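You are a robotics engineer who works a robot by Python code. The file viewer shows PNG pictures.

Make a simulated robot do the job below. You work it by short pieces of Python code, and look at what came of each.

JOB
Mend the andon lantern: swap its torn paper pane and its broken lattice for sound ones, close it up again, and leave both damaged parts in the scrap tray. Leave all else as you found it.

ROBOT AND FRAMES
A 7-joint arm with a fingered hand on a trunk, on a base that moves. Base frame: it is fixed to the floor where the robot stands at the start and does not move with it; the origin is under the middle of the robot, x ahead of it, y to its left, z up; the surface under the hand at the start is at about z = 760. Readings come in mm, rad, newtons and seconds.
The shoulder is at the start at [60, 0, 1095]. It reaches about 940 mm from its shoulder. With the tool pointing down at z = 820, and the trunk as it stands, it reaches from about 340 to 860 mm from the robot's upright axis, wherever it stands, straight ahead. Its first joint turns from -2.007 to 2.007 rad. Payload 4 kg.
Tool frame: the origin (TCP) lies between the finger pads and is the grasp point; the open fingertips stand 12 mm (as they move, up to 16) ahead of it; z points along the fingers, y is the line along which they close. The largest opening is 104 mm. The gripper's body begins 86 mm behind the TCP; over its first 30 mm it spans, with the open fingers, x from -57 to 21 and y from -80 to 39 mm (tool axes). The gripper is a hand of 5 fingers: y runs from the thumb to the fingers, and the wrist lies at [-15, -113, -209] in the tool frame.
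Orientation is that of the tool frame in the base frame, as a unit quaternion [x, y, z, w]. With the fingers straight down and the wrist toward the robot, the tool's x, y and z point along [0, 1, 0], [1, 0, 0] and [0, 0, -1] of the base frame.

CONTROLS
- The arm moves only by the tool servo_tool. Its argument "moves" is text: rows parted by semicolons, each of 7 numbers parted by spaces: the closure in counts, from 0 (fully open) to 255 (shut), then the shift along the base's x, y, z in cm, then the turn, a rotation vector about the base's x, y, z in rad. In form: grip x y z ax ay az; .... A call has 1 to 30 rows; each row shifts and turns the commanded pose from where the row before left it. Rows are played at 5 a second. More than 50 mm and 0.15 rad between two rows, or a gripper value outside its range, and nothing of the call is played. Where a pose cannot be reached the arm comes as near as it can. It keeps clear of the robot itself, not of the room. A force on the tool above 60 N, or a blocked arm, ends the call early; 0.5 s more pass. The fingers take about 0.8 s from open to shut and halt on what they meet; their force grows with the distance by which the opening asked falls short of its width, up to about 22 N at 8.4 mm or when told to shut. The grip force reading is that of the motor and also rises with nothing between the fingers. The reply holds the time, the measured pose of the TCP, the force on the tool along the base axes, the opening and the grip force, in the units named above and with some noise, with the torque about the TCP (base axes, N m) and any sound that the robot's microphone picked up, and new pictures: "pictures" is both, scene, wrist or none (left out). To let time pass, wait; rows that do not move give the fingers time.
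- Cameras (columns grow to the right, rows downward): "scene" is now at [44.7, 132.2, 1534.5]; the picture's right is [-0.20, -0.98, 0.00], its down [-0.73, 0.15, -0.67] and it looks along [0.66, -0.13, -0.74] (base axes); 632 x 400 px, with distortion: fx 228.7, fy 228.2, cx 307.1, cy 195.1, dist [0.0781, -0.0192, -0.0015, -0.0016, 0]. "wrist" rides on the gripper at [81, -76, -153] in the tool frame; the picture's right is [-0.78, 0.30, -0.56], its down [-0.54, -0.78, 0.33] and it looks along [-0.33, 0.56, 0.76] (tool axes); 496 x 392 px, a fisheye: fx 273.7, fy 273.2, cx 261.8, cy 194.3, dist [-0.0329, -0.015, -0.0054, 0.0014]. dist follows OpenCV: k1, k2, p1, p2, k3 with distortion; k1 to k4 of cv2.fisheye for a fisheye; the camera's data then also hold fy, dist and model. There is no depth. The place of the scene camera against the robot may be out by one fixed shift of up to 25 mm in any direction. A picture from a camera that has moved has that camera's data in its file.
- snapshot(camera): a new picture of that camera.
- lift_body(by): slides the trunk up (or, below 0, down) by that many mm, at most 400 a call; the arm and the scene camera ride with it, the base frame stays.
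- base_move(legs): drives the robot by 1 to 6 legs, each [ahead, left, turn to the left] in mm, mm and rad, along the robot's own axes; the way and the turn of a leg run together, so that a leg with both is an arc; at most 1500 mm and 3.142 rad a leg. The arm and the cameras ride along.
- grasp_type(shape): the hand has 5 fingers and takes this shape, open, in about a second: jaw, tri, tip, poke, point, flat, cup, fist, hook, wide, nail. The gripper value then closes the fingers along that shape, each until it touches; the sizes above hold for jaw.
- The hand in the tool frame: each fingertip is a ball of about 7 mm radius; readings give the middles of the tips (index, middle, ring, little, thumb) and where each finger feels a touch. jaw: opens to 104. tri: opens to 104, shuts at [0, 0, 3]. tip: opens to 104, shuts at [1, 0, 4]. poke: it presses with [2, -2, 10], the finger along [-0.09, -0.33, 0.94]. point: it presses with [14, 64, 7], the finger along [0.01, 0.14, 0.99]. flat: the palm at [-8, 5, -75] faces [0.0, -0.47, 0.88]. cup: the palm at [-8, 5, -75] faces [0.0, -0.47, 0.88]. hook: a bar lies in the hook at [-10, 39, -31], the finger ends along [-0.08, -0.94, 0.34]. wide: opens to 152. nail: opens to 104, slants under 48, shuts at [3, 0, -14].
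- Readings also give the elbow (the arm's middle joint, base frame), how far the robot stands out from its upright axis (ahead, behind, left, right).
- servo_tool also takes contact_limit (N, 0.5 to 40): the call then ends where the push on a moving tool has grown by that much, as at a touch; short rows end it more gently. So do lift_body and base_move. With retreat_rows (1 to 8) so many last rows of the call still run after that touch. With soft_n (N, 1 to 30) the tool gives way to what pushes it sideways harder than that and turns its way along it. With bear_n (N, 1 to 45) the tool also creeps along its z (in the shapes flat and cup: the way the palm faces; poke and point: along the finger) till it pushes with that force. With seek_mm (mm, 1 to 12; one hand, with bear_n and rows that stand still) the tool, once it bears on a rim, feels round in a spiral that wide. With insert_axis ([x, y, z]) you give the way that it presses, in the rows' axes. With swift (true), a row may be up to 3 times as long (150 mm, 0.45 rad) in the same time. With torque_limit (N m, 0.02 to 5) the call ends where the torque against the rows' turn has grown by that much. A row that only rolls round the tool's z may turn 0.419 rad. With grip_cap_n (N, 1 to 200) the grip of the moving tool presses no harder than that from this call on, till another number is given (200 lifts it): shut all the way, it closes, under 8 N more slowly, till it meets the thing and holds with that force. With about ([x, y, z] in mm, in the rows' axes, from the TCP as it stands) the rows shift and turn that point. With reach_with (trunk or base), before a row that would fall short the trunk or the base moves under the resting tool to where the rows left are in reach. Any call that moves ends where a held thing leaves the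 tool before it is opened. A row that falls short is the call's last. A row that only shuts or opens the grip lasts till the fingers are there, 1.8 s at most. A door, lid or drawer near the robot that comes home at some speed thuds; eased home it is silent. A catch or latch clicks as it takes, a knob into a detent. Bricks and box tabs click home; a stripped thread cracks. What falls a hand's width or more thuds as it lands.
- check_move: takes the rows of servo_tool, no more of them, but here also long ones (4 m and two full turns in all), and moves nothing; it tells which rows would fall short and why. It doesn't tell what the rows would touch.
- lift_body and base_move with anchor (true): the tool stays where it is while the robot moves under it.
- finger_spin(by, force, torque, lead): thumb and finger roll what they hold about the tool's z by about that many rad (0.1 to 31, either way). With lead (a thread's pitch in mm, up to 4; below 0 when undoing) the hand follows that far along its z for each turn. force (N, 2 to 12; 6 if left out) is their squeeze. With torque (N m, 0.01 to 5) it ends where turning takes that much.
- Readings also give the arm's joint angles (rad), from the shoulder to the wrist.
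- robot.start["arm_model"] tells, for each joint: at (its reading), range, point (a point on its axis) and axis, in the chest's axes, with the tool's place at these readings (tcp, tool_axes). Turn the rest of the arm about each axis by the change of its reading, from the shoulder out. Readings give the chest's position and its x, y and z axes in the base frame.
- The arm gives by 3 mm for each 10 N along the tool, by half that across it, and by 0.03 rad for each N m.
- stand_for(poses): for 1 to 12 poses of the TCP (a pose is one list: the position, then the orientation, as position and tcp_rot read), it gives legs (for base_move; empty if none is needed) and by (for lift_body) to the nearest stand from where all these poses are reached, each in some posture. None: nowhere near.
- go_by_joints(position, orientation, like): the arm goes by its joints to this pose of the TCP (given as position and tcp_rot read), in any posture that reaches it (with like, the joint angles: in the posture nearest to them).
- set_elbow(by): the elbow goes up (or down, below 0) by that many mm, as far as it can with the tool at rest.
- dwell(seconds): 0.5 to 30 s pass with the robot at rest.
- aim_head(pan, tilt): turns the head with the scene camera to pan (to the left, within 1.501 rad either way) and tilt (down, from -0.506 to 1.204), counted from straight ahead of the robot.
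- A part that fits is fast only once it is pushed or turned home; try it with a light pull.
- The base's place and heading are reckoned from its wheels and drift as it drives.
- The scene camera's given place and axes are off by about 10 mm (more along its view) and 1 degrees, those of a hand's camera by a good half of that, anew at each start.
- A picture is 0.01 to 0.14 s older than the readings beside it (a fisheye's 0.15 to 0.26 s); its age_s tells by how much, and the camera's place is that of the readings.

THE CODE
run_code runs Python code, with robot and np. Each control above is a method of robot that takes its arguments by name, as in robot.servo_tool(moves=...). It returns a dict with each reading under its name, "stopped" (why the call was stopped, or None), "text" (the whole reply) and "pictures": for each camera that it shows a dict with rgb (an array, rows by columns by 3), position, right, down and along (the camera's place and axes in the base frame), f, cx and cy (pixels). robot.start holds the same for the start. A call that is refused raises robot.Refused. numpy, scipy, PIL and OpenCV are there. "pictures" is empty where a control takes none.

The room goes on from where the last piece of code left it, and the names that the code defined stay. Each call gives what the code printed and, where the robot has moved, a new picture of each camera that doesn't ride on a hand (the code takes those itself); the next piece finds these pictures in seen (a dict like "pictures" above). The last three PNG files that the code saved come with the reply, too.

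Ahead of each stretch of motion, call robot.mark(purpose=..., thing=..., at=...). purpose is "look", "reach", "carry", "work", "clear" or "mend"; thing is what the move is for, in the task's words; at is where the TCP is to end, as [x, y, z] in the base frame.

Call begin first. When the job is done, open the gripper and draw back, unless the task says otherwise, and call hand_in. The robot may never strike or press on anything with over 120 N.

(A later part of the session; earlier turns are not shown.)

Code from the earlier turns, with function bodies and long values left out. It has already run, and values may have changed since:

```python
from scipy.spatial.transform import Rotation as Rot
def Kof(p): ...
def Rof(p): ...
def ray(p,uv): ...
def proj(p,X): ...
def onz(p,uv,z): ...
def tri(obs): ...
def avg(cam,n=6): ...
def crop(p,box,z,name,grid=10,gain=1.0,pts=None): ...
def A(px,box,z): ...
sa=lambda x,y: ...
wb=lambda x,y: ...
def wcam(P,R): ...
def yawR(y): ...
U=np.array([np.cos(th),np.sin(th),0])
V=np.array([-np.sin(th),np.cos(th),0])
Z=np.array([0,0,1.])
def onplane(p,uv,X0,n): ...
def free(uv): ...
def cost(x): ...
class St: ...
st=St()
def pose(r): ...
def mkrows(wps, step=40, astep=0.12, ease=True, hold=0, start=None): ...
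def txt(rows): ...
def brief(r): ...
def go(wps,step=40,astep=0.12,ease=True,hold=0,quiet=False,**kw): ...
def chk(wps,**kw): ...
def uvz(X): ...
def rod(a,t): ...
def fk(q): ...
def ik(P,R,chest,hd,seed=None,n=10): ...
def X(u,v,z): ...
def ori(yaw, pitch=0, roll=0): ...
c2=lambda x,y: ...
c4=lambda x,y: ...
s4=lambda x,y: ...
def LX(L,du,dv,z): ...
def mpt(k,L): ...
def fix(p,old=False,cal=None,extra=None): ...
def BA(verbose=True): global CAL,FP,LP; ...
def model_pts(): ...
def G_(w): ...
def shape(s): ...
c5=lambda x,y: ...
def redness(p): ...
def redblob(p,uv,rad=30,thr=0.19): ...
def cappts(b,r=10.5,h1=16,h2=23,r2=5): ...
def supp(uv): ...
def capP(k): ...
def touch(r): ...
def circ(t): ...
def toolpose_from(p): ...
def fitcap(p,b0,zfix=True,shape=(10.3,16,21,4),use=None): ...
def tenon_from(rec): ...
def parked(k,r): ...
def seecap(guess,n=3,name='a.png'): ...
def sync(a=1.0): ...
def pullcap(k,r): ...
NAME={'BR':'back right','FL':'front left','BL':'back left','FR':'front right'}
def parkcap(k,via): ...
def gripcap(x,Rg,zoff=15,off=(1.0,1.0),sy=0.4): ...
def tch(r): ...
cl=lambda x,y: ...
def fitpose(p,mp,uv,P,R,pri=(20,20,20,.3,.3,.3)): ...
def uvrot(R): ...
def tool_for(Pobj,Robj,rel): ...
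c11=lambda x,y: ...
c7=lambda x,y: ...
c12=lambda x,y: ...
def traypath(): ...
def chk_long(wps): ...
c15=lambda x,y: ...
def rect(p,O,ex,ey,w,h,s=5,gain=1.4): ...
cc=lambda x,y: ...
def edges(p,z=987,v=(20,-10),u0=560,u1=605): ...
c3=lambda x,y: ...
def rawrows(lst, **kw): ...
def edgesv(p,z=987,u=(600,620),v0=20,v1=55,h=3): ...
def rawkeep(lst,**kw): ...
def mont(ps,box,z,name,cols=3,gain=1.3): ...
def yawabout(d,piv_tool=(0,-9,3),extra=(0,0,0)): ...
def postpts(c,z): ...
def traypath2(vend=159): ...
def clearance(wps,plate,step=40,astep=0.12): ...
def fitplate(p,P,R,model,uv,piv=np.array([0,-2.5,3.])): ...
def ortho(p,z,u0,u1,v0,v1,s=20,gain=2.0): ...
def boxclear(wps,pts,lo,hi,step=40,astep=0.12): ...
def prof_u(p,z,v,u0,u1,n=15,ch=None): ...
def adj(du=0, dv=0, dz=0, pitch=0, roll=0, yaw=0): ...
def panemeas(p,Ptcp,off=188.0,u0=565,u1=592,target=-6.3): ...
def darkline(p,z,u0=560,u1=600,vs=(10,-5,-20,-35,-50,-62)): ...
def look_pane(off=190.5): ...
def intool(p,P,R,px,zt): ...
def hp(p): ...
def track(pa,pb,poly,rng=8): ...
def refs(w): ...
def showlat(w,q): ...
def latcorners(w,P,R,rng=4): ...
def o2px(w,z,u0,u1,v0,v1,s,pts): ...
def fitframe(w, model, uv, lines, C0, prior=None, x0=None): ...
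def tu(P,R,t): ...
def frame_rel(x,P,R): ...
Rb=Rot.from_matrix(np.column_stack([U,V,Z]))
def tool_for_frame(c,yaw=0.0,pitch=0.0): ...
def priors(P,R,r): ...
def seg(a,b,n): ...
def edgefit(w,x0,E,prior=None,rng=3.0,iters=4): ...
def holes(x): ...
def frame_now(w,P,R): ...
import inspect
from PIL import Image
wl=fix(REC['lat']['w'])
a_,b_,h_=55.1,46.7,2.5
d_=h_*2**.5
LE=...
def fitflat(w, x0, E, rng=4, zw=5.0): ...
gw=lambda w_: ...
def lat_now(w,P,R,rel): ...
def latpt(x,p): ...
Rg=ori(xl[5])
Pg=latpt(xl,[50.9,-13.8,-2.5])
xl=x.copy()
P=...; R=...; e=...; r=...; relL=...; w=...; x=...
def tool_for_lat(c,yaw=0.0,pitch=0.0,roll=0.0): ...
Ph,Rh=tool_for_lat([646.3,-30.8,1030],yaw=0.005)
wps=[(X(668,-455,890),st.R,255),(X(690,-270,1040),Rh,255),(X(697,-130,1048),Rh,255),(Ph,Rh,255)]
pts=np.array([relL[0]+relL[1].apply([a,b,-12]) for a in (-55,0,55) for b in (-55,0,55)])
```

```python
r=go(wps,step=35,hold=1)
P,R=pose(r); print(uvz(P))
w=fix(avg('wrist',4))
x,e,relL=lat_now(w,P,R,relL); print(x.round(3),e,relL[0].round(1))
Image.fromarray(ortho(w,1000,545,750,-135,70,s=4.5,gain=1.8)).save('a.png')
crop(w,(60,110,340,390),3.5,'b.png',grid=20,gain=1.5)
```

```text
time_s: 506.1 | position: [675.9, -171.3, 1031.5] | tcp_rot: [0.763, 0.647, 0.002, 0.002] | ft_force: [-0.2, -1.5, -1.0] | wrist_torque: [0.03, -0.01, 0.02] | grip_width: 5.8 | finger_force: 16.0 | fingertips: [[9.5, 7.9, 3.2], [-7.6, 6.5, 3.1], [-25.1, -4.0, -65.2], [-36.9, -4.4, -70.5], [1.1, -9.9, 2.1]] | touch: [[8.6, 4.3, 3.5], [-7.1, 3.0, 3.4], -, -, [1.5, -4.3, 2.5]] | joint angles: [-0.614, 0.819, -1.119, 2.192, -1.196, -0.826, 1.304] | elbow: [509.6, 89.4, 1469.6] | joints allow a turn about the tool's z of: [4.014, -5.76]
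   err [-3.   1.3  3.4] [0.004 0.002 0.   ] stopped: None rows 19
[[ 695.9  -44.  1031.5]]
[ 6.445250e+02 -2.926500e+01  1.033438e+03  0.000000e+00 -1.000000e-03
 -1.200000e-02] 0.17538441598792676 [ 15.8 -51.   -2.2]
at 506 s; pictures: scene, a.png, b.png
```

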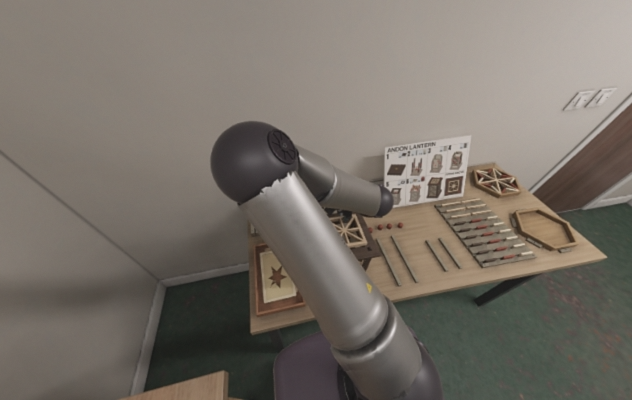

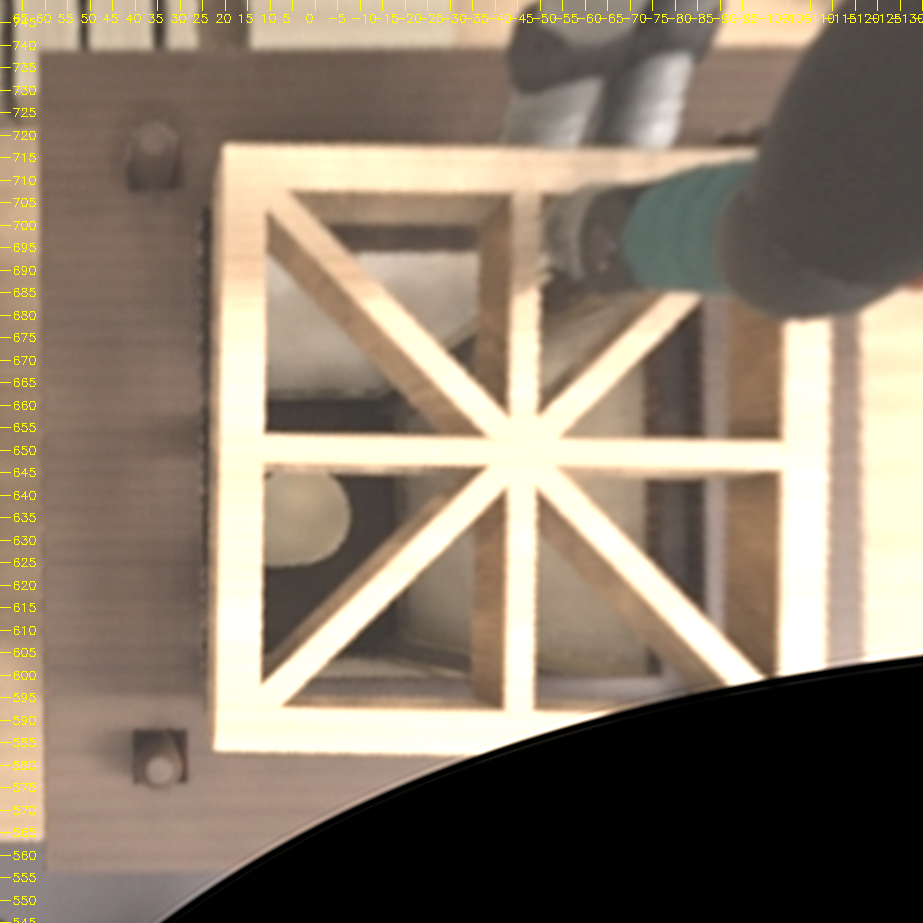

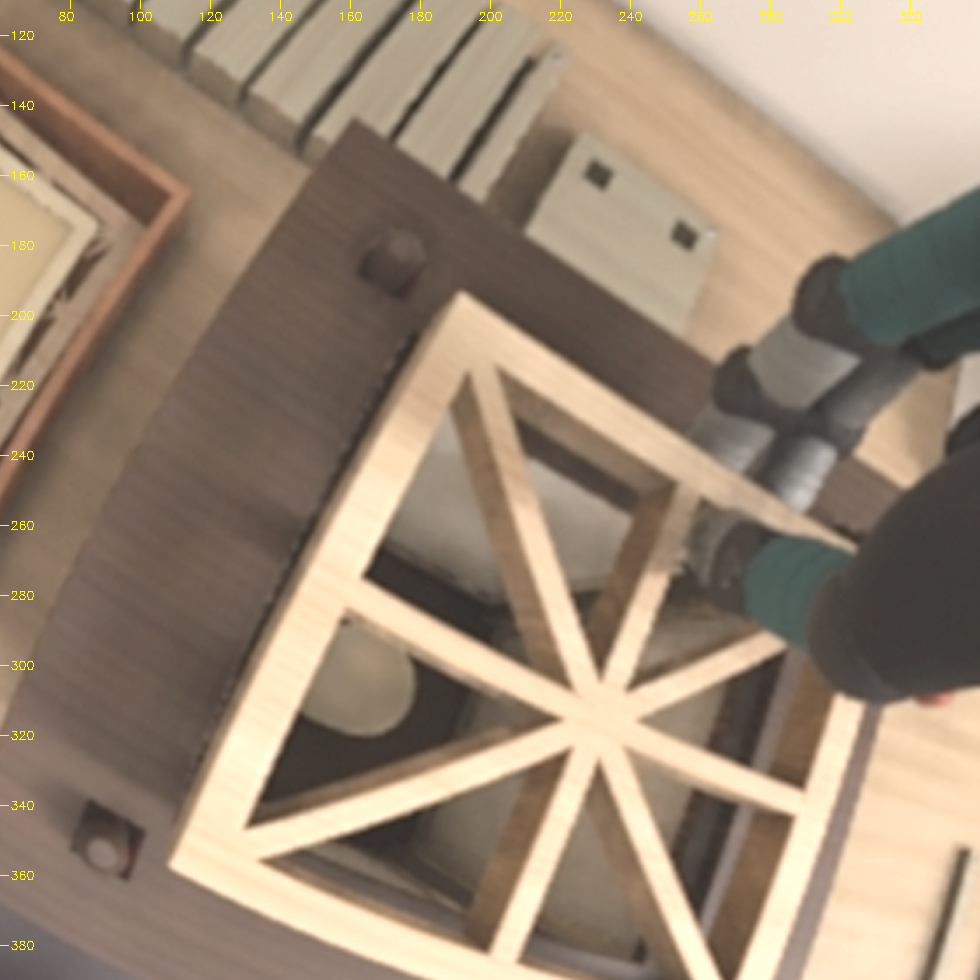

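```python
def sq(c,h,n=3):
    x_,y_=c; return seg((x_-h,y_-h,0),(x_-h,y_+h,0),n)+seg((x_-h,y_+h,0),(x_+h,y_+h,0),n)+seg((x_+h,y_+h,0),(x_+h,y_-h,0),n)+seg((x_+h,y_-h,0),(x_-h,y_-h,0),n)
FE2=seg((-91,91,0),(91,91,0),10)+seg((91,91,0),(91,-5,0),6)+seg((-45,-91,0),(25,-91,0),4)+seg((-91,90,0),(-91,55,0),3)+seg((-60.55,60.55,0),(-60.55,72.05,0),3)+seg((-72,72.05,0),(-60.55,72.05,0),3)+seg((-72,60.55,0),(-60.55,60.55,0),3)+seg((60.55,60.55,0),(60.55,72.05,0),3)
xF,e=fitflat(w,[648,-30.8,1000,0,0,0.008],FE2,rng=3); print('frame',xF.round(3),e)
xF2,e=edgefit(w,xF,FE2,rng=2); print('frame free',xF2.round(3),e)
def lat_corr(x,xF,ztop,gain=1.0):
    # command so that the lattice goes over the frame's centre, level
    P,R=pose(st.last); c=X(*x[:3]); dR=Rot.from_rotvec(Z*(xF[5]-x[5])*gain)
    tgt=X(x[0]+(xF[0]-x[0])*gain,x[1]+(xF[1]-x[1])*gain,ztop)
    Pn=tgt+dR.apply(P-c)
    return (st.P+(Pn-P),dR*st.R,255)
a=lat_corr(x,xF,1016.5,0.85)
r=go([a],step=6,contact_limit=2.5,hold=1)
P,R=pose(r); print(uvz(P))
w=fix(avg('wrist',4))
x,e,relL=lat_now(w,P,R,relL); print('lat',x.round(3),e,relL[0].round(1))
xF,e=fitflat(w,xF,FE2,rng=3); print('frame',xF.round(3),e)
Image.fromarray(ortho(w,1000,545,750,-135,70,s=4.5,gain=1.5)).save('a.png')
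```

```text
frame [ 6.48728e+02 -3.03670e+01  9.99991e+02  0.00000e+00  0.00000e+00
  1.60000e-02] 0.39645867703744636
frame free [ 6.497280e+02 -3.034200e+01  1.000364e+03  8.000000e-03  2.800000e-02
  1.500000e-02] 0.3575894716082563
time_s: 507.4 | position: [682.4, -173.8, 1012.1] | tcp_rot: [0.755, 0.655, 0.002, 0.006] | ft_force: [0.5, -0.5, -0.4] | wrist_torque: [0.02, 0.02, -0.02] | grip_width: 5.8 | finger_force: 16.5 | fingertips: [[9.5, 7.9, 3.2], [-7.6, 6.5, 3.1], [-25.1, -4.0, -65.2], [-36.9, -4.4, -70.5], [1.1, -9.9, 2.1]] | touch: [[8.8, 3.4, 3.2], [-7.9, 2.9, 3.6], -, -, [0.0, -5.6, 1.8]] | joint angles: [-0.574, 0.876, -1.07, 2.175, -1.121, -0.855, 1.239] | elbow: [529.2, 87.0, 1453.6] | joints allow a turn about the tool's z of: [4.014, -5.76]
   err [-0.4 -0.8  1. ] [-0.002 -0.003 -0.001] stopped: None rows 5
[[ 702.7  -45.3 1012.1]]
lat [ 6.487610e+02 -3.034900e+01  1.014331e+03 -7.000000e-03 -4.000000e-03
  8.000000e-03] 0.17098338921809128 [ 17.3 -53.2  -2.9]
frame [ 6.46336e+02 -2.91160e+01  9.99973e+02  1.00000e-03  0.00000e+00
  1.70000e-02] 0.5394916396026354
at 507 s; pictures: scene, a.png
```

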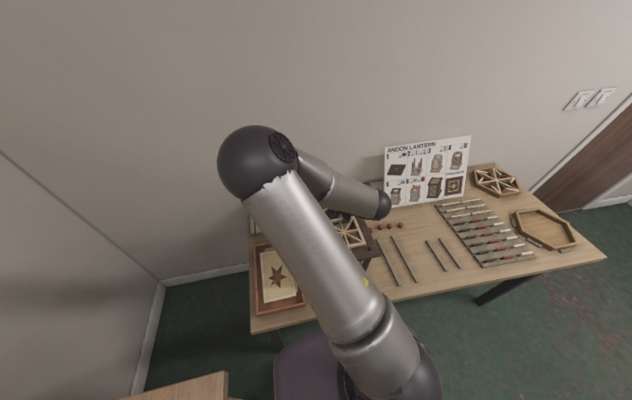

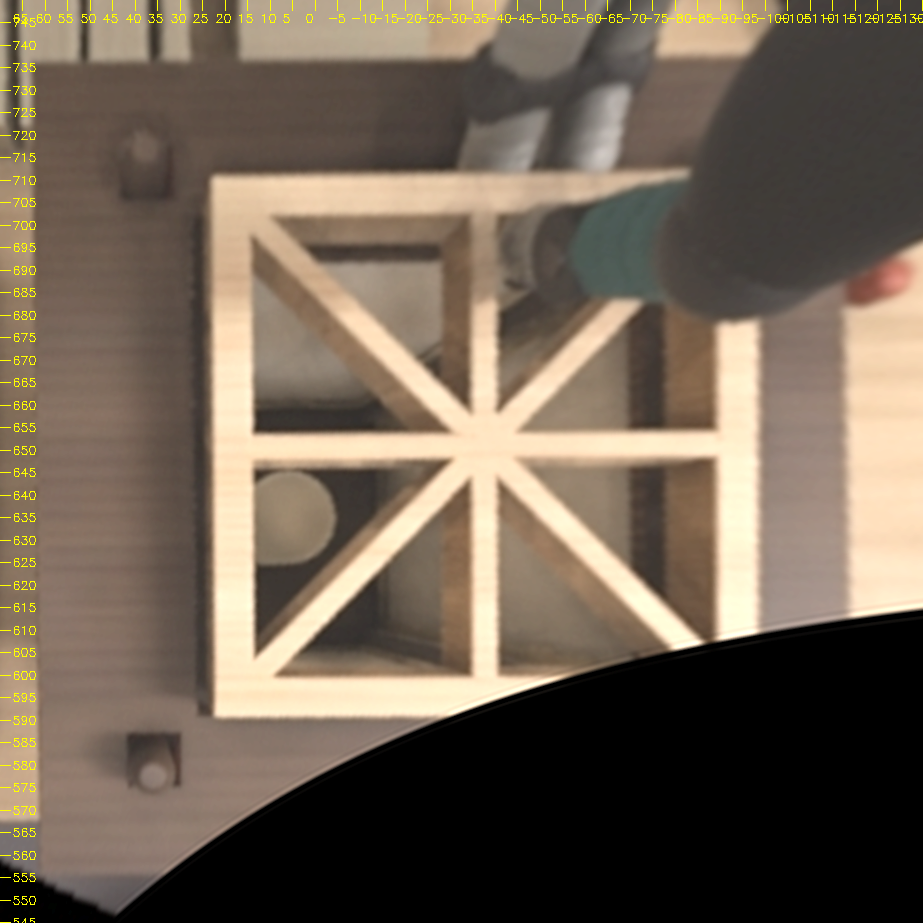

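```python
a=adj(du=-2.2,dv=1.2)
r=go([a],hold=1,quiet=True)
w=fix(avg('wrist',4)); P,R=pose(r)
x,e,relL=lat_now(w,P,R,relL); print('lat',x.round(3),e)
xF,e=fitflat(w,xF,FE2,rng=3); print('frame',xF.round(3),e)
print('diff',(xF-x)[[0,1,5]].round(3))
if abs(xF[0]-x[0])<0.9 and abs(xF[1]-x[1])<0.9:
    r=go([adj(dz=-1.5,pitch=0.02),],step=1.5,astep=0.01,contact_limit=2.5,quiet=True)
    if not r['stopped']: r=go([adj(dz=-4)],step=1.5,contact_limit=2.5)
    w=fix(avg('wrist',4)); P,R=pose(r); print(uvz(P))
    x,e,relL=lat_now(w,P,R,relL); print('lat',x.round(3),e)
    xF,e=fitflat(w,xF,FE2,rng=3); print('frame',xF.round(3),e)
Image.fromarray(ortho(w,1000,545,750,-135,70,s=4.5,gain=1.5)).save('a.png')
```

```text
err [-0.6 -0.2  2. ] [-0.002 -0.003 -0.001] stopped: None rows 2
lat [ 6.471600e+02 -2.909300e+01  1.015938e+03 -7.000000e-03 -3.000000e-03
  9.000000e-03] 0.1677103126758525
frame [ 6.48023e+02 -2.88500e+01  9.99985e+02  1.00000e-03  1.00000e-03
  1.50000e-02] 0.4560165172054797
diff [0.863 0.242 0.006]
   err [-0.9  0.7  2.6] [ 0.001  0.011 -0.002] stopped: stopped in row 3: the force on the tool changed by as much as was asked; the commanded pose now lies on the row's line, as far along as the tool got rows 3
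[[ 699.7  -42.8 1012.2]]
lat [ 6.473420e+02 -2.964600e+01  1.014922e+03 -1.900000e-02  1.000000e-02
  1.100000e-02] 0.1701232052902054
frame [ 6.48273e+02 -2.95820e+01  1.00000e+03  0.00000e+00  1.00000e-03
  1.60000e-02] 0.41592111845111
at 509 s; pictures: scene, a.png
```

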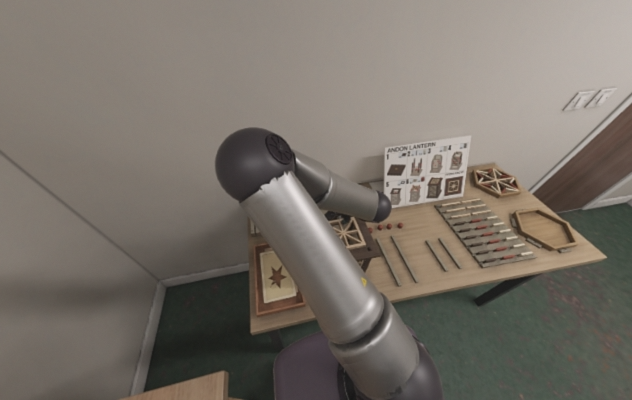

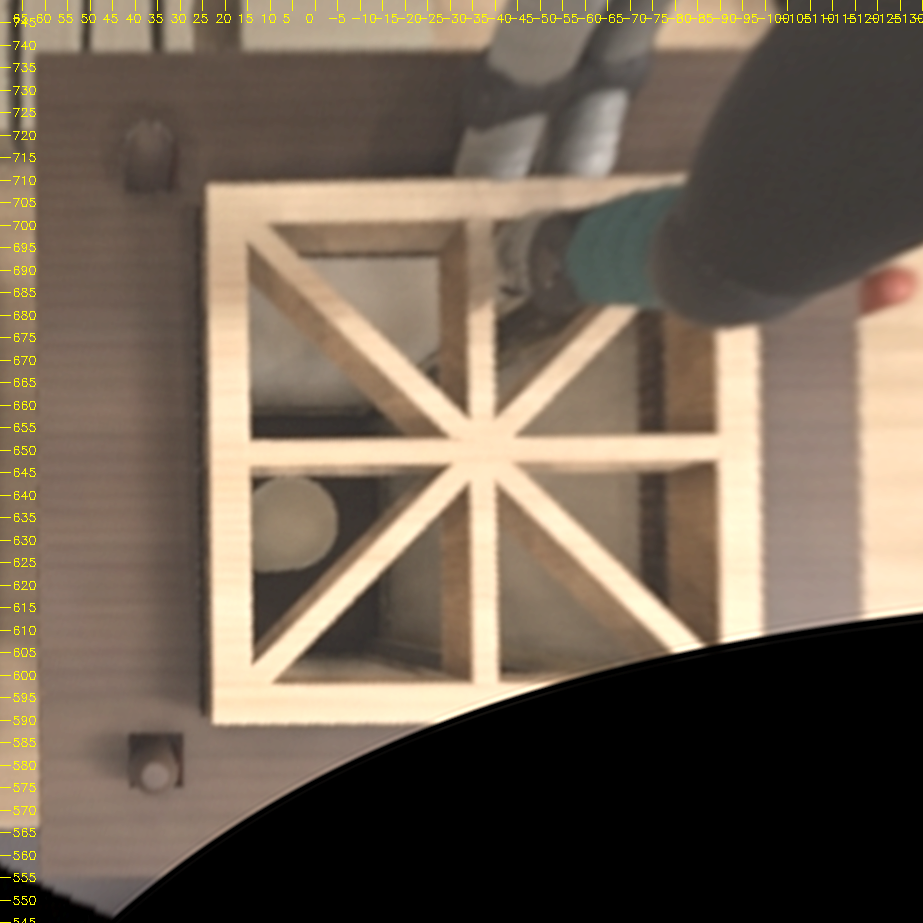

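```python
brief(st.last)
w=fix(avg('wrist',10)); print('cam',uvz(w['position']))
x,e,relL=lat_now(w,*pose(st.last),relL); print('lat',x.round(3),e)
xF,e=fitflat(w,xF,FE2,rng=3); print('frame',xF.round(3),e)
A=ortho(w,1000,570,615,5,50,s=14,gain=2.2); B=ortho(w,1000,680,725,5,50,s=14,gain=2.2)
Image.fromarray(np.hstack([A,B])).save('a.png')
print('lattice bottom corners',(Rot.from_rotvec(x[3:]).apply([[-55,55,-14],[55,55,-14],[-55,-55,-14],[55,-55,-14]])+x[:3]).round(1).tolist())
print('recess corners',(Rot.from_rotvec(xF[3:]).apply([[-56,56,0],[56,56,0],[-56,-56,0],[56,-56,0]])+xF[:3]).round(1).tolist())
```

```text
time_s: 509.4 | position: [679.9, -170.8, 1012.2] | tcp_rot: [0.756, 0.655, 0.004, 0.008] | ft_force: [0.3, 0.9, -0.8] | wrist_torque: [0.02, 0.01, 0.04] | grip_width: 5.7 | finger_force: 15.6 | fingertips: [[9.5, 7.9, 3.2], [-7.6, 6.5, 3.1], [-25.1, -4.0, -65.2], [-36.9, -4.4, -70.5], [1.1, -9.9, 2.1]] | touch: [[8.7, 2.8, 2.6], [-8.1, 2.8, 2.8], -, -, [1.0, -5.0, 1.9]] | joint angles: [-0.581, 0.892, -1.075, 2.189, -1.089, -0.876, 1.22] | elbow: [530.0, 90.0, 1449.5] | joints allow a turn about the tool's z of: [4.014, -5.76] | stopped in row 3: the force on the tool changed by as much as was asked; the commanded pose now lies on the row's line, as far along as the tool got
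cam [[ 620.3   43.5 1159.5]]
lat [ 6.47342e+02 -2.96660e+01  1.01494e+03 -2.10000e-02  9.00000e-03
  1.10000e-02] 0.16939675880852462
frame [ 6.482830e+02 -2.960400e+01  1.000012e+03 -0.000000e+00  1.000000e-03
  1.600000e-02] 0.39737955213338294
lattice bottom corners [[591.6, 24.4, 1000.3], [701.6, 25.6, 999.3], [592.8, -85.6, 1002.6], [702.8, -84.3, 1001.6]]
recess corners [[591.4, 25.5, 1000.1], [703.4, 27.3, 999.9], [593.2, -86.5, 1000.1], [705.2, -84.7, 999.9]]
at 509 s; pictures: a.png
```

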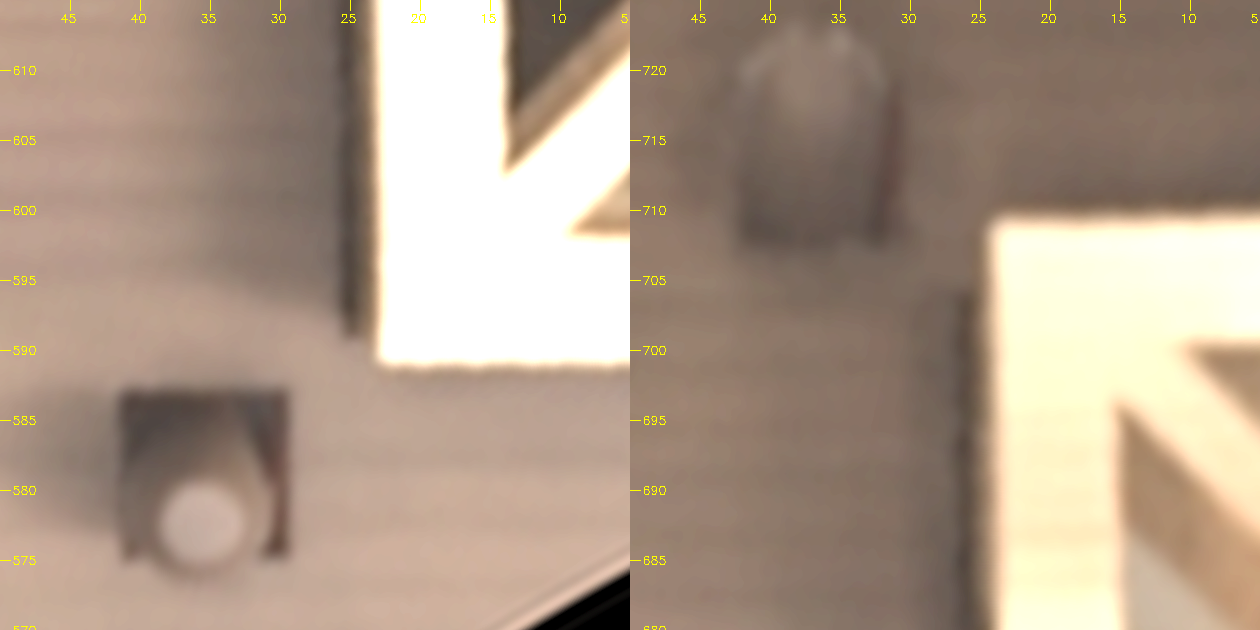

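```python
r=go([adj(du=0.6,dz=-3)],step=1.0,contact_limit=4,hold=3,ease=False)
P,R=pose(r); print(uvz(P))
w=fix(avg('wrist',4))
x,e,relL=lat_now(w,P,R,relL); print('lat',x.round(3),e,relL[0].round(1))
xF,e=fitflat(w,xF,FE2,rng=3); print('frame',xF.round(3),e)
print('old seated, free fit',edgefit(wl,[646,-31,1009.3,0,0,0],LE)[0].round(3))
A=ortho(w,1000,570,615,5,50,s=14,gain=2.2); B=ortho(w,1000,680,725,5,50,s=14,gain=2.2)
Image.fromarray(np.hstack([A,B])).save('a.png')
```

```text
time_s: 510.7 | position: [680.2, -171.3, 1012.5] | tcp_rot: [0.756, 0.655, 0.005, 0.008] | ft_force: [0.4, -0.8, 0.4] | wrist_torque: [0.01, -0.01, 0.01] | grip_width: 5.0 | finger_force: 15.8 | fingertips: [[9.1, 7.8, 4.0], [-7.6, 6.5, 3.1], [-25.1, -4.0, -65.2], [-36.9, -4.4, -70.5], [1.1, -9.9, 2.1]] | touch: [[8.8, 3.5, 3.8], [-8.3, 3.0, 2.9], -, -, [0.8, -4.5, 2.2]] | joint angles: [-0.579, 0.888, -1.073, 2.187, -1.089, -0.874, 1.22] | elbow: [531.3, 91.0, 1451.9] | joints allow a turn about the tool's z of: [4.014, -5.76] | stopped in row 4: the force on the tool changed by as much as was asked; the commanded pose now lies on the row's line, as far along as the tool got
   err [-0.3 -0.4  3.3] [ 0.001 -0.002  0.   ] stopped: stopped in row 4: the force on the tool changed by as much as was asked; the commanded pose now lies on the row's line, as far along as the tool got rows 7
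[[ 700.1  -43.3 1012.5]]
lat [ 6.476280e+02 -2.935600e+01  1.014155e+03 -3.000000e-02 -4.000000e-03
  3.000000e-03] 0.17694941996324406 [ 16.1 -51.8  -2.7]
frame [ 6.483300e+02 -2.962400e+01  1.000026e+03 -0.000000e+00  2.000000e-03
  1.600000e-02] 0.40015543003595555
old seated, free fit [ 6.458210e+02 -3.113800e+01  1.009546e+03 -1.000000e-03  9.000000e-03
  6.000000e-03]
at 511 s; pictures: scene, a.png
```

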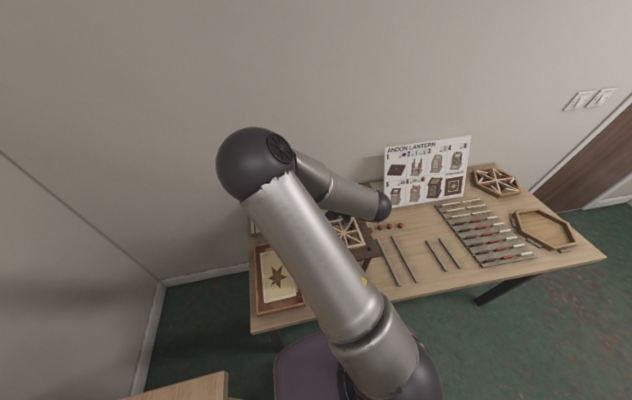

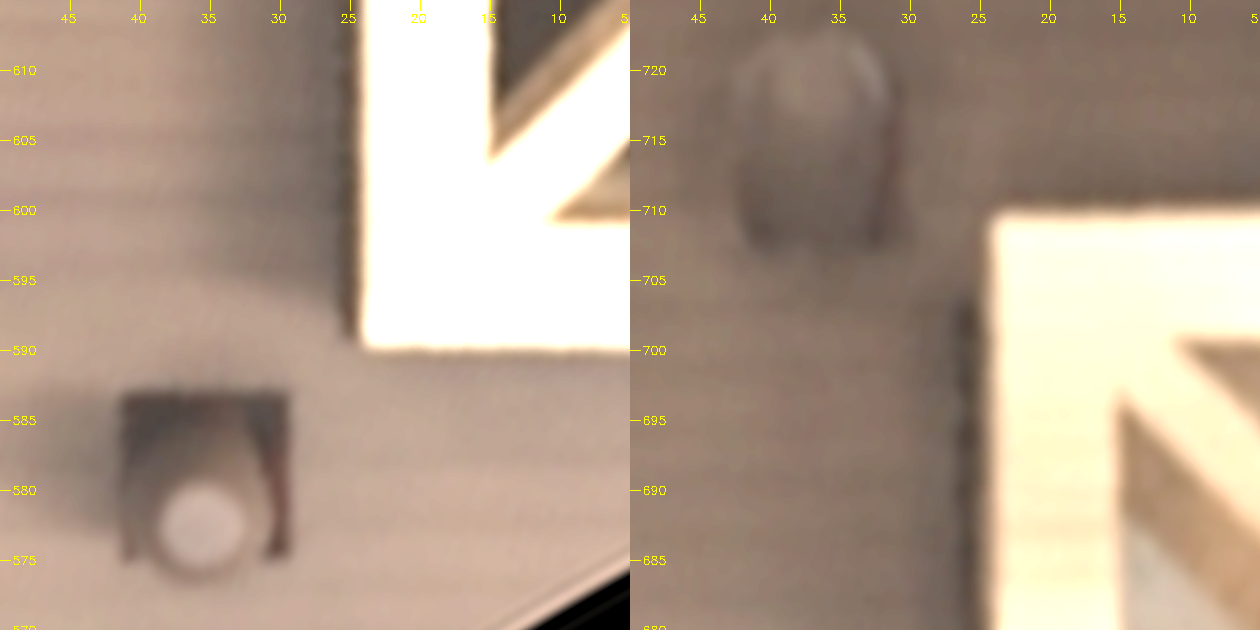

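```python
r=go([adj(dv=1.6,yaw=0.005)],hold=2,contact_limit=2.5)
w=fix(avg('wrist',3)); P,R=pose(r)
x,e,relL=lat_now(w,P,R,relL); print('lat',x.round(3),e,relL[0].round(1))
xF,e=fitflat(w,xF,FE2,rng=3); print('frame',xF.round(3),e)
r=go([(None,None,G_(17))],hold=2)
w=fix(avg('wrist',4)); 
x,e=edgefit(w,np.r_[x[:2],1011,0,0,x[5]],LE,rng=4); print('lat',x.round(3),e)
xF,e=fitflat(w,xF,FE2,rng=3); print('frame',xF.round(3),e)
Image.fromarray(ortho(w,1000,545,750,-135,70,s=4.5,gain=1.5)).save('a.png')
```

```text
time_s: 511.4 | position: [681.1, -170.5, 1010.8] | tcp_rot: [0.756, 0.655, 0.005, 0.008] | ft_force: [0.9, -0.4, 1.8] | mean force: [0.17, -1.07, 1.03] | wrist_torque: [-0.03, -0.03, 0.0] | grip_width: 5.0 | finger_force: 15.8 | fingertips: [[9.1, 7.8, 4.0], [-7.6, 6.5, 3.1], [-25.1, -4.0, -65.2], [-36.9, -4.4, -70.5], [1.1, -9.9, 2.1]] | touch: [[7.4, 5.1, 6.1], [-7.3, 3.0, 3.7], -, -, [1.3, -5.0, 1.6]] | joint angles: [-0.583, 0.888, -1.073, 2.19, -1.086, -0.873, 1.216] | elbow: [531.0, 88.7, 1451.2] | joints allow a turn about the tool's z of: [4.014, -5.76]
   err [ 0.6 -0.8 -1.7] [-0.    -0.    -0.005] stopped: None rows 3
lat [ 6.460210e+02 -2.784600e+01  1.013668e+03 -3.300000e-02 -9.000000e-03
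  3.000000e-03] 0.16814098036245287 [ 16.7 -54.1  -3.9]
frame [ 6.470400e+02 -2.865100e+01  1.000029e+03 -0.000000e+00  2.000000e-03
  1.400000e-02] 0.4247611284607377
time_s: 513.2 | position: [681.3, -170.2, 1011.0] | tcp_rot: [0.756, 0.654, 0.006, 0.009] | ft_force: [1.0, -0.2, 2.4] | mean force: [0.31, -0.28, 1.52] | wrist_torque: [-0.02, -0.03, 0.03] | grip_width: 17.5 | finger_force: 0.0 | fingertips: [[8.7, 15.5, 4.7], [-8.8, 15.6, 4.0], [-24.6, -7.0, -56.2], [-37.0, -7.8, -62.3], [0.3, -16.5, 3.2]] | touch: [[9.3, 16.9, 12.1], [-13.0, 13.8, 12.4], -, -, -] | joint angles: [-0.583, 0.888, -1.073, 2.19, -1.086, -0.873, 1.216] | elbow: [531.0, 88.7, 1451.2] | joints allow a turn about the tool's z of: [4.014, -5.76]
   err [ 0.8 -0.5 -1.5] [-0.    -0.003 -0.007] stopped: None rows 3
lat [ 6.457110e+02 -2.869200e+01  1.009883e+03  3.000000e-03  1.100000e-02
  9.000000e-03] 0.1736937404198477
frame [ 6.468970e+02 -2.894100e+01  1.000033e+03 -0.000000e+00  2.000000e-03
  1.600000e-02] 0.41558693363084526
at 513 s; pictures: scene, a.png
```

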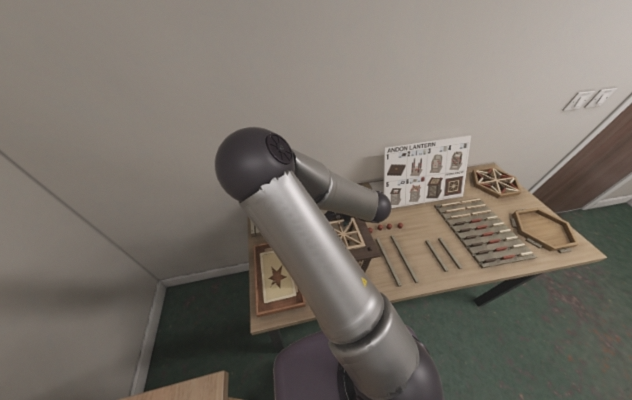

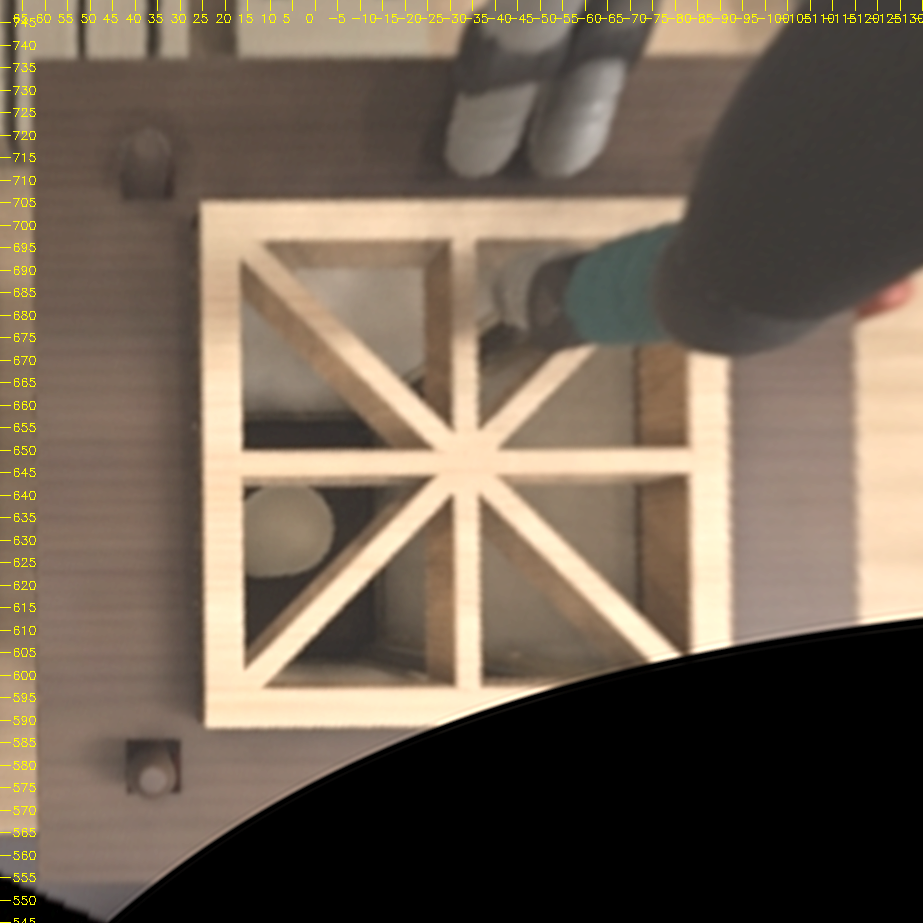

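```python
xLs=x.copy()
# tenon places relative to the seated lattice
Image.fromarray(np.hstack([ortho(w,1010,565,595,20,50,s=20,gain=2.2),ortho(w,1010,698,728,20,50,s=20,gain=2.2)])).save('t.png')
CAP={'BR':X(783.3,-226.4,760),'FL':X(788.7,-279.8,760),'BL':X(788.4,-322.1,760),'FR':X(781.9,-370.2,760)}
PY={'BR':.65,'FL':.65,'BL':-.2,'FR':-.3}; LY={'BR':.7,'FL':.85,'BL':-.65,'FR':-.85}
k='BR'; Rg=ori(PY[k])
wps=[(st.P+26*Z,None,G_(19)),(X(745,-150,1036),ori(0.3),G_(30)),(X(780,-220,935),Rg,G_(40)),(CAP[k]+Z*52,Rg,G_(40))]
chk(wps)
```

```text
11 every row is in reach
fingertips at the last pose, as now bent (base frame): [[738.0, -351.0, 807.0], [746.0, -368.0, 807.0], [733.0, -392.0, 866.0], [737.0, -403.0, 872.0], [714.0, -374.0, 807.0]]
at 513 s; pictures: scene, t.png
```

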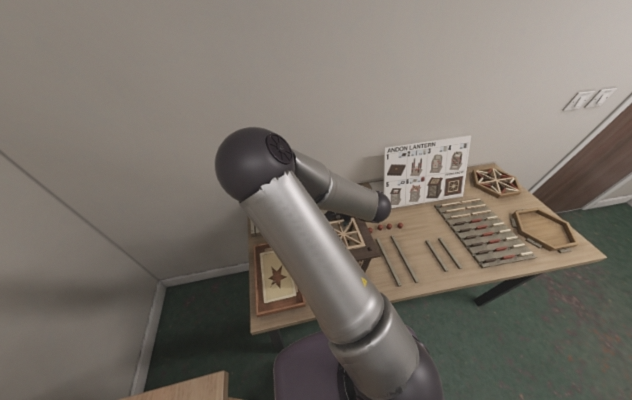

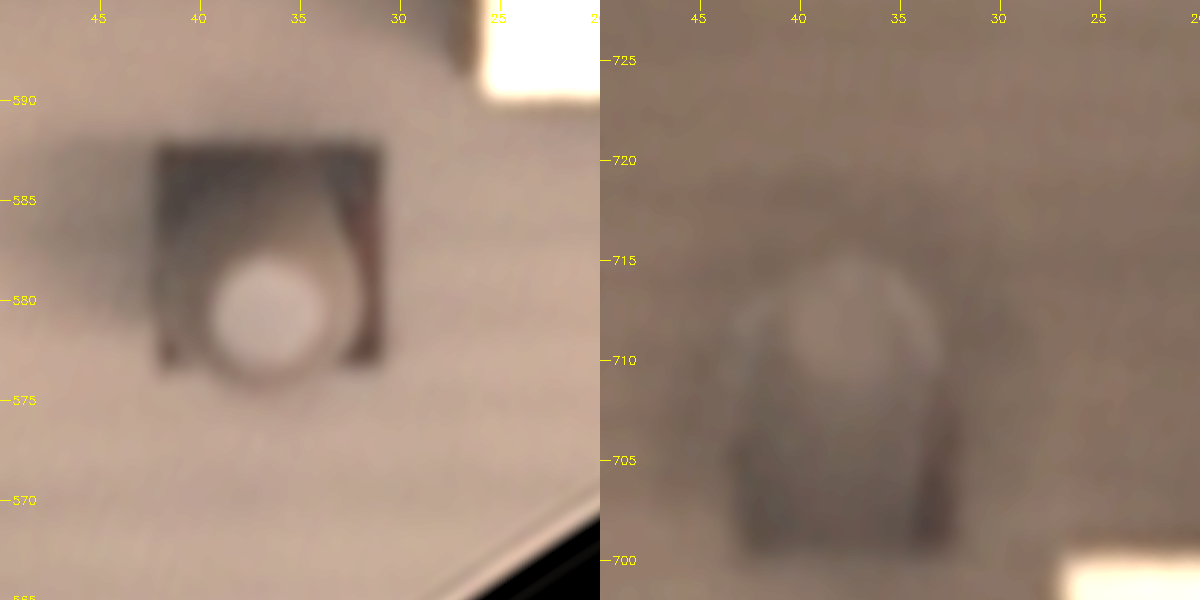

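```python
TEN={'FL':(-65.8,65.9),'BL':(66.7,65.8),'FR':(-65.8,-66.7),'BR':(66.7,-66.8)}
robot.mark(purpose='clear',thing='top lattice',at=wps[0][0].round(0).tolist())
r=go(wps[:1],step=13,ease=False,quiet=True)
robot.mark(purpose='reach',thing=NAME[k]+' red cap',at=(CAP[k]+15*Z).round(0).tolist())
r=go(wps[1:])
xc,wc=seecap(CAP[k])
```

```text
err [-1.8 -0.5 -1.8] [ 0.003 -0.003 -0.006] stopped: None rows 2
time_s: 517.5 | position: [728.2, -366.8, 811.4] | tcp_rot: [0.526, 0.85, 0.003, 0.002] | ft_force: [0.4, -1.1, -0.5] | wrist_torque: [-0.01, -0.03, 0.01] | grip_width: 37.8 | finger_force: 0.0 | fingertips: [[9.1, 27.1, 4.1], [-9.9, 25.5, 4.0], [-24.6, -7.0, -56.2], [-35.7, -8.5, -61.1], [-0.7, -27.8, 2.6]] | joint angles: [0.244, 1.539, -0.798, 1.169, -1.314, -1.216, 0.895] | elbow: [597.6, -162.9, 1242.2] | joints allow a turn about the tool's z of: [3.84, -1.222]
   err [-0.1 -0.2 -0.6] [ 0.003 -0.007 -0.002] stopped: None rows 11
cap seen [[ 782.3 -226.3  760. ]] vs guess [-0.9  0.3  0. ] rms 0.23 max 0.6
at 517 s; pictures: scene, a.png
```

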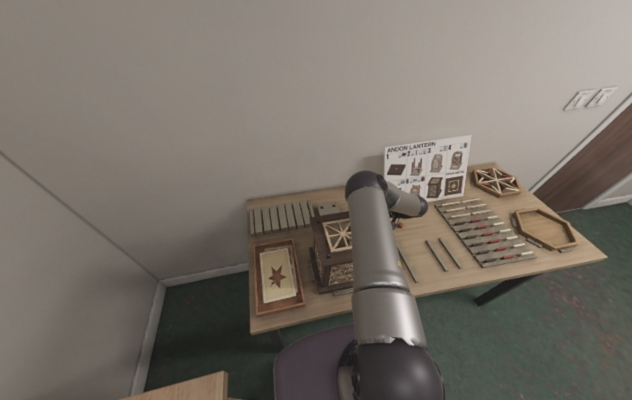

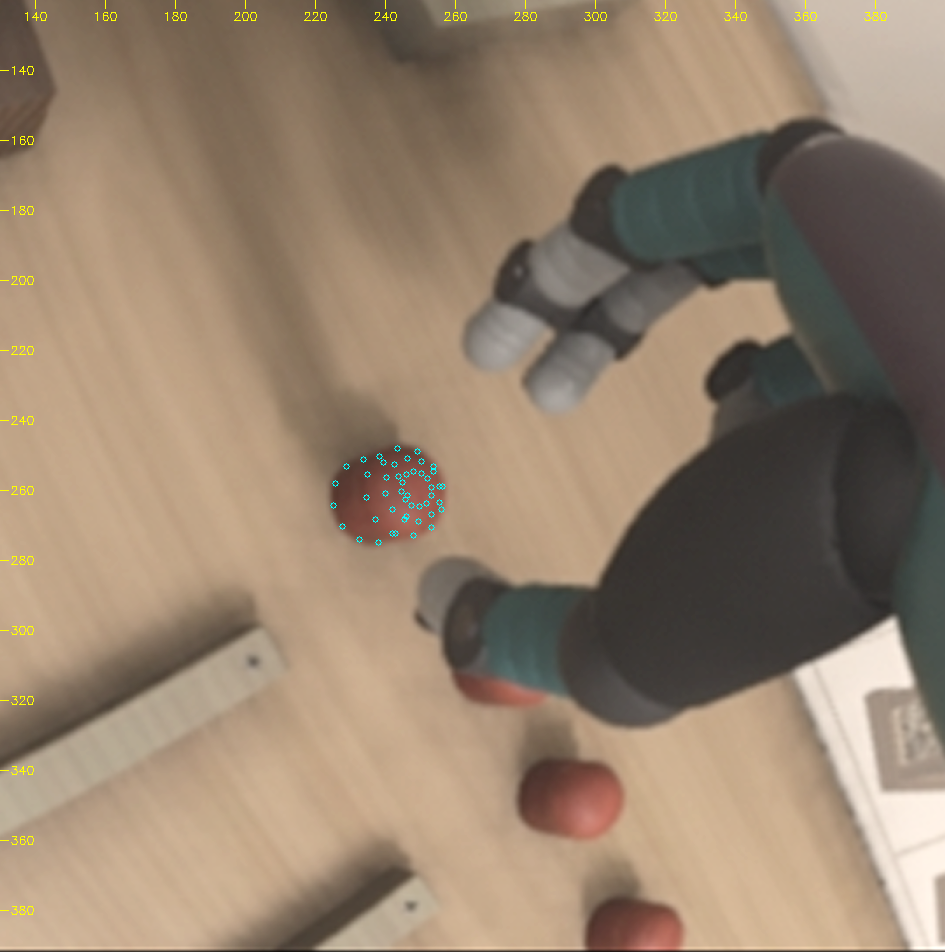

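```python
r=gripcap(xc,Rg,zoff=15)
P,R=pose(r); print(uvz(P))
w=fix(avg('wrist',3))
crop(w,(190,160,350,320),5,'a.png',grid=20,gain=1.3)
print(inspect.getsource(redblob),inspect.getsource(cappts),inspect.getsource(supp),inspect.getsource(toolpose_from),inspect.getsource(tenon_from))
```

```text
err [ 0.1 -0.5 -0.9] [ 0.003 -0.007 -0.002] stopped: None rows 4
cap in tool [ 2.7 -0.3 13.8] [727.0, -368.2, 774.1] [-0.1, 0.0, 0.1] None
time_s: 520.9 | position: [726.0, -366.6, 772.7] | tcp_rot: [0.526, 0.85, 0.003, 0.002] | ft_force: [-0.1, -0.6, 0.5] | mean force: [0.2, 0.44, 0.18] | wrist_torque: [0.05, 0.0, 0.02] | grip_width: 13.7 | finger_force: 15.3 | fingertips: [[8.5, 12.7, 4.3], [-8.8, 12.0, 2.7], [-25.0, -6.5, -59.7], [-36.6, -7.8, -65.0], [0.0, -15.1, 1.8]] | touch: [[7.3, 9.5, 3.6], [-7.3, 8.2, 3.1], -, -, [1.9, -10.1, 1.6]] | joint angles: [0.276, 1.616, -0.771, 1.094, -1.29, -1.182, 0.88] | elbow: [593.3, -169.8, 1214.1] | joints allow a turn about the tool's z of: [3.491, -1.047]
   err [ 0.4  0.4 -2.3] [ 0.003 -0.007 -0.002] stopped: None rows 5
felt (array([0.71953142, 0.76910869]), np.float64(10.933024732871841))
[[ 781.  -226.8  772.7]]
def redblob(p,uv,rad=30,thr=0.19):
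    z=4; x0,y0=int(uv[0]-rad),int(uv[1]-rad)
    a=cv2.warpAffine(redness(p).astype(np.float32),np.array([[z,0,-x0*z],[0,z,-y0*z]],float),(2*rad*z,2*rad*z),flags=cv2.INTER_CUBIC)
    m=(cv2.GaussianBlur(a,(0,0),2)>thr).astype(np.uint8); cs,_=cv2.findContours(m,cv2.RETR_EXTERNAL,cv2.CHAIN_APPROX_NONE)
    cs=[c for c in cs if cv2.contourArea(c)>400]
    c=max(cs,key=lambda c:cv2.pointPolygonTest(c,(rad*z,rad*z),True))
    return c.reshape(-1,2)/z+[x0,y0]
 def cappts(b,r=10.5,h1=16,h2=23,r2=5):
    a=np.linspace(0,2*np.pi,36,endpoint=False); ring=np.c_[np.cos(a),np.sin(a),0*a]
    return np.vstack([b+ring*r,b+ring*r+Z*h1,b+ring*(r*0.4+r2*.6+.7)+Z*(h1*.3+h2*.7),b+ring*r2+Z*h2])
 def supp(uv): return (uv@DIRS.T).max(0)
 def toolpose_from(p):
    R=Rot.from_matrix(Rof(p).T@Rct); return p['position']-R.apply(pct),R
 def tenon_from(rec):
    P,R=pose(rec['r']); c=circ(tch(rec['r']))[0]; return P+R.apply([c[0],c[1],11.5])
at 521 s; pictures: scene, a.png
```

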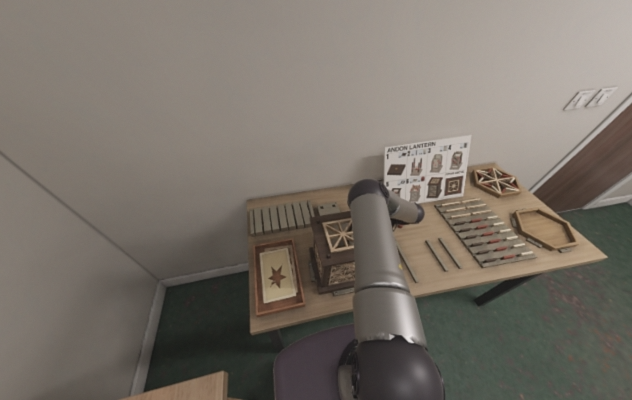

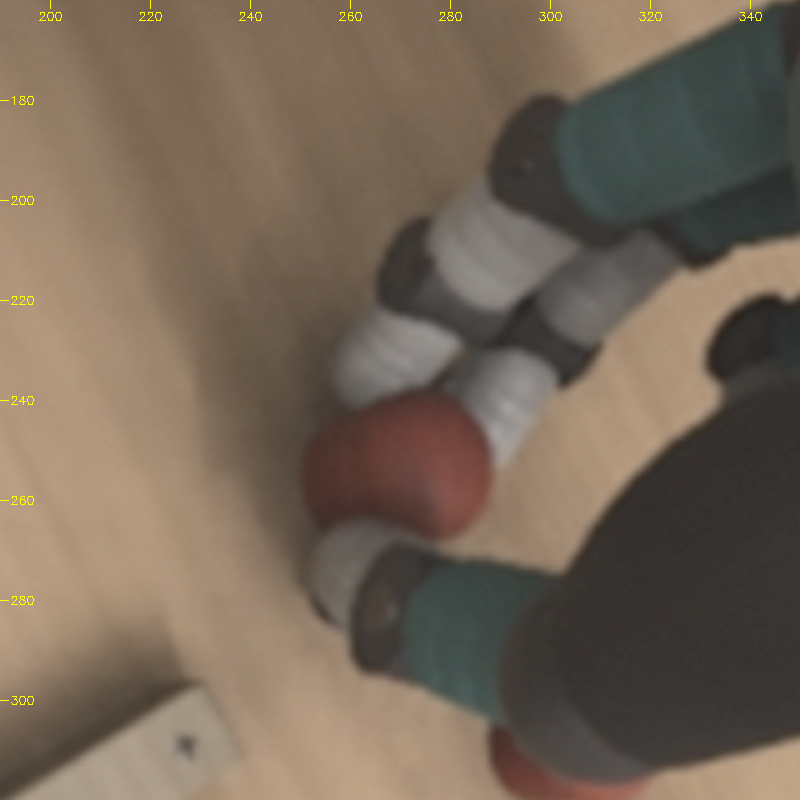

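```python
# full edge model of the lattice top, with a point inside the wood for each sample
LA=[]
def addE(a,b,n,inw):
    for q in range(4):
        Rq=Rot.from_rotvec([0,0,q*np.pi/2])
        for m in (1,-1):
            M=np.array([1,m,1.])
            for p_,d in seg(np.array(a)*M,np.array(b)*M,n):
                LA.append((Rq.apply(p_),Rq.apply(d),Rq.apply(p_+np.array(inw)*M*2.3)))
addE((a_,0,0),(a_,a_,0),4,(-1,0,0)); addE((b_,5,0),(b_,38,0),3,(1,0,0)); addE((12,h_,0),(45,h_,0),3,(0,-1,0)); addE((12+d_,12,0),(42+d_,42,0),3,(-.707,.707,0))
def latfit(w,x0,rng=4):
    x=np.array(x0,float)
    for it in range(2):
        q=Rot.from_rotvec(x[3:]).apply([e[2] for e in LA])+x[:3]; uv=proj(w,q[:,:1]*U+q[:,1:2]*V+q[:,2:]*Z)
        ok=(uv[:,0]>8)&(uv[:,0]<488)&(uv[:,1]>8)&(uv[:,1]<384)&(np.hypot(uv[:,0]-261.8,uv[:,1]-194.3)<262)
        col=w['rgb'][np.clip(uv[:,1].round().astype(int),0,391),np.clip(uv[:,0].round().astype(int),0,495)].astype(float)
        ok&=(col[:,0]>(90 if it==0 else 115))&(col[:,0]-col[:,2]>22)&(col[:,1]>0.7*col[:,0])
        E=[(e[0],e[1]) for e,o in zip(LA,ok) if o]
        x,e=fitflat(w,np.r_[x[:2],x0[2],0,0,x[5]],E,rng=rng if it==0 else 2)
    return x,e,len(E)
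def tenon(x,k): return latpt(np.r_[x[:2],1010,0,0,x[5]],[*TEN[k],0])
xLs=np.array([646.3,-29.3,1009.6,0,0,0.009])
capoff=np.r_[circ(tch(r))[0],P[2]-760]; print(capoff)
def hover_wps(k,dz=20):
    Rl=ori(LY[k]); T=tenon(xLs,k); Ph=T+Z*dz-Rl.apply(capoff); u,v,_=uvz(st.P)[0]
    wp=[(st.P+Z*35,st.R,255),(X(778,v+14,930),st.R,255),(X(755,-165,1045),Rot.concatenate([st.R,Rl]).mean(),255)]
    if k!='BR': wp.append((Ph*0.6+wp[-1][0]*0.4+Z*8,Rl,255))
    return wp+[(Ph,Rl,255)],T
wps,T=hover_wps(k); print(uvz(T)); chk(wps)
robot.mark(purpose='carry',thing=NAME[k]+' red cap onto its tenon',at=(T+Z*3).round(0).tolist())
r=go(wps,hold=1)
P,R=pose(r); w=fix(avg('wrist',4))
x,e,n=latfit(w,xLs); print(x.round(3),e,n,'tenon',uvz(tenon(x,k)))
Pw,Rw=toolpose_from(avg('wrist',2)); print(uvz(P),uvz(Pw))
crop(w,(130,130,390,390),3.7,'a.png',grid=20,gain=1.5,pts=np.array([tenon(x,k)]))
```

```text
[ 0.71953142  0.76910869 12.7       ]
[[ 713.6  -95.5 1010. ]]
11 every row is in reach
fingertips at the last pose, as now bent (base frame): [[690.0, -212.0, 1038.0], [698.0, -228.0, 1039.0], [690.0, -251.0, 1101.0], [694.0, -261.0, 1107.0], [671.0, -233.0, 1040.0]]
time_s: 524.2 | position: [684.0, -224.0, 1043.7] | tcp_rot: [0.505, 0.863, -0.003, 0.001] | ft_force: [0.2, 0.1, -0.1] | wrist_torque: [-0.02, 0.04, 0.04] | grip_width: 13.0 | finger_force: 10.2 | fingertips: [[9.5, 11.2, 3.7], [-8.8, 11.9, 4.3], [-26.2, -4.4, -65.1], [-37.0, -5.5, -70.1], [-0.7, -17.2, 2.9]] | touch: [[6.8, 8.2, 3.3], [-7.4, 8.0, 2.6], -, -, [-0.3, -11.8, 3.4]] | joint angles: [-0.229, 0.923, -1.047, 1.866, -1.55, -1.318, 0.908] | elbow: [555.0, -2.0, 1446.9] | joints allow a turn about the tool's z of: [1.396, -4.887]
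   err [0.5 2.1 1. ] [-0.006  0.001 -0.003] stopped: None rows 12
[ 6.468060e+02 -3.090100e+01  1.009561e+03 -0.000000e+00  1.000000e-03
  7.000000e-03] 0.2360988881055486 104 tenon [[ 714.   -97.2 1010. ]]
[[ 713.5  -94.4 1043.7]] [[ 713.6  -95.7 1042.1]]
at 524 s; pictures: scene, a.png
```

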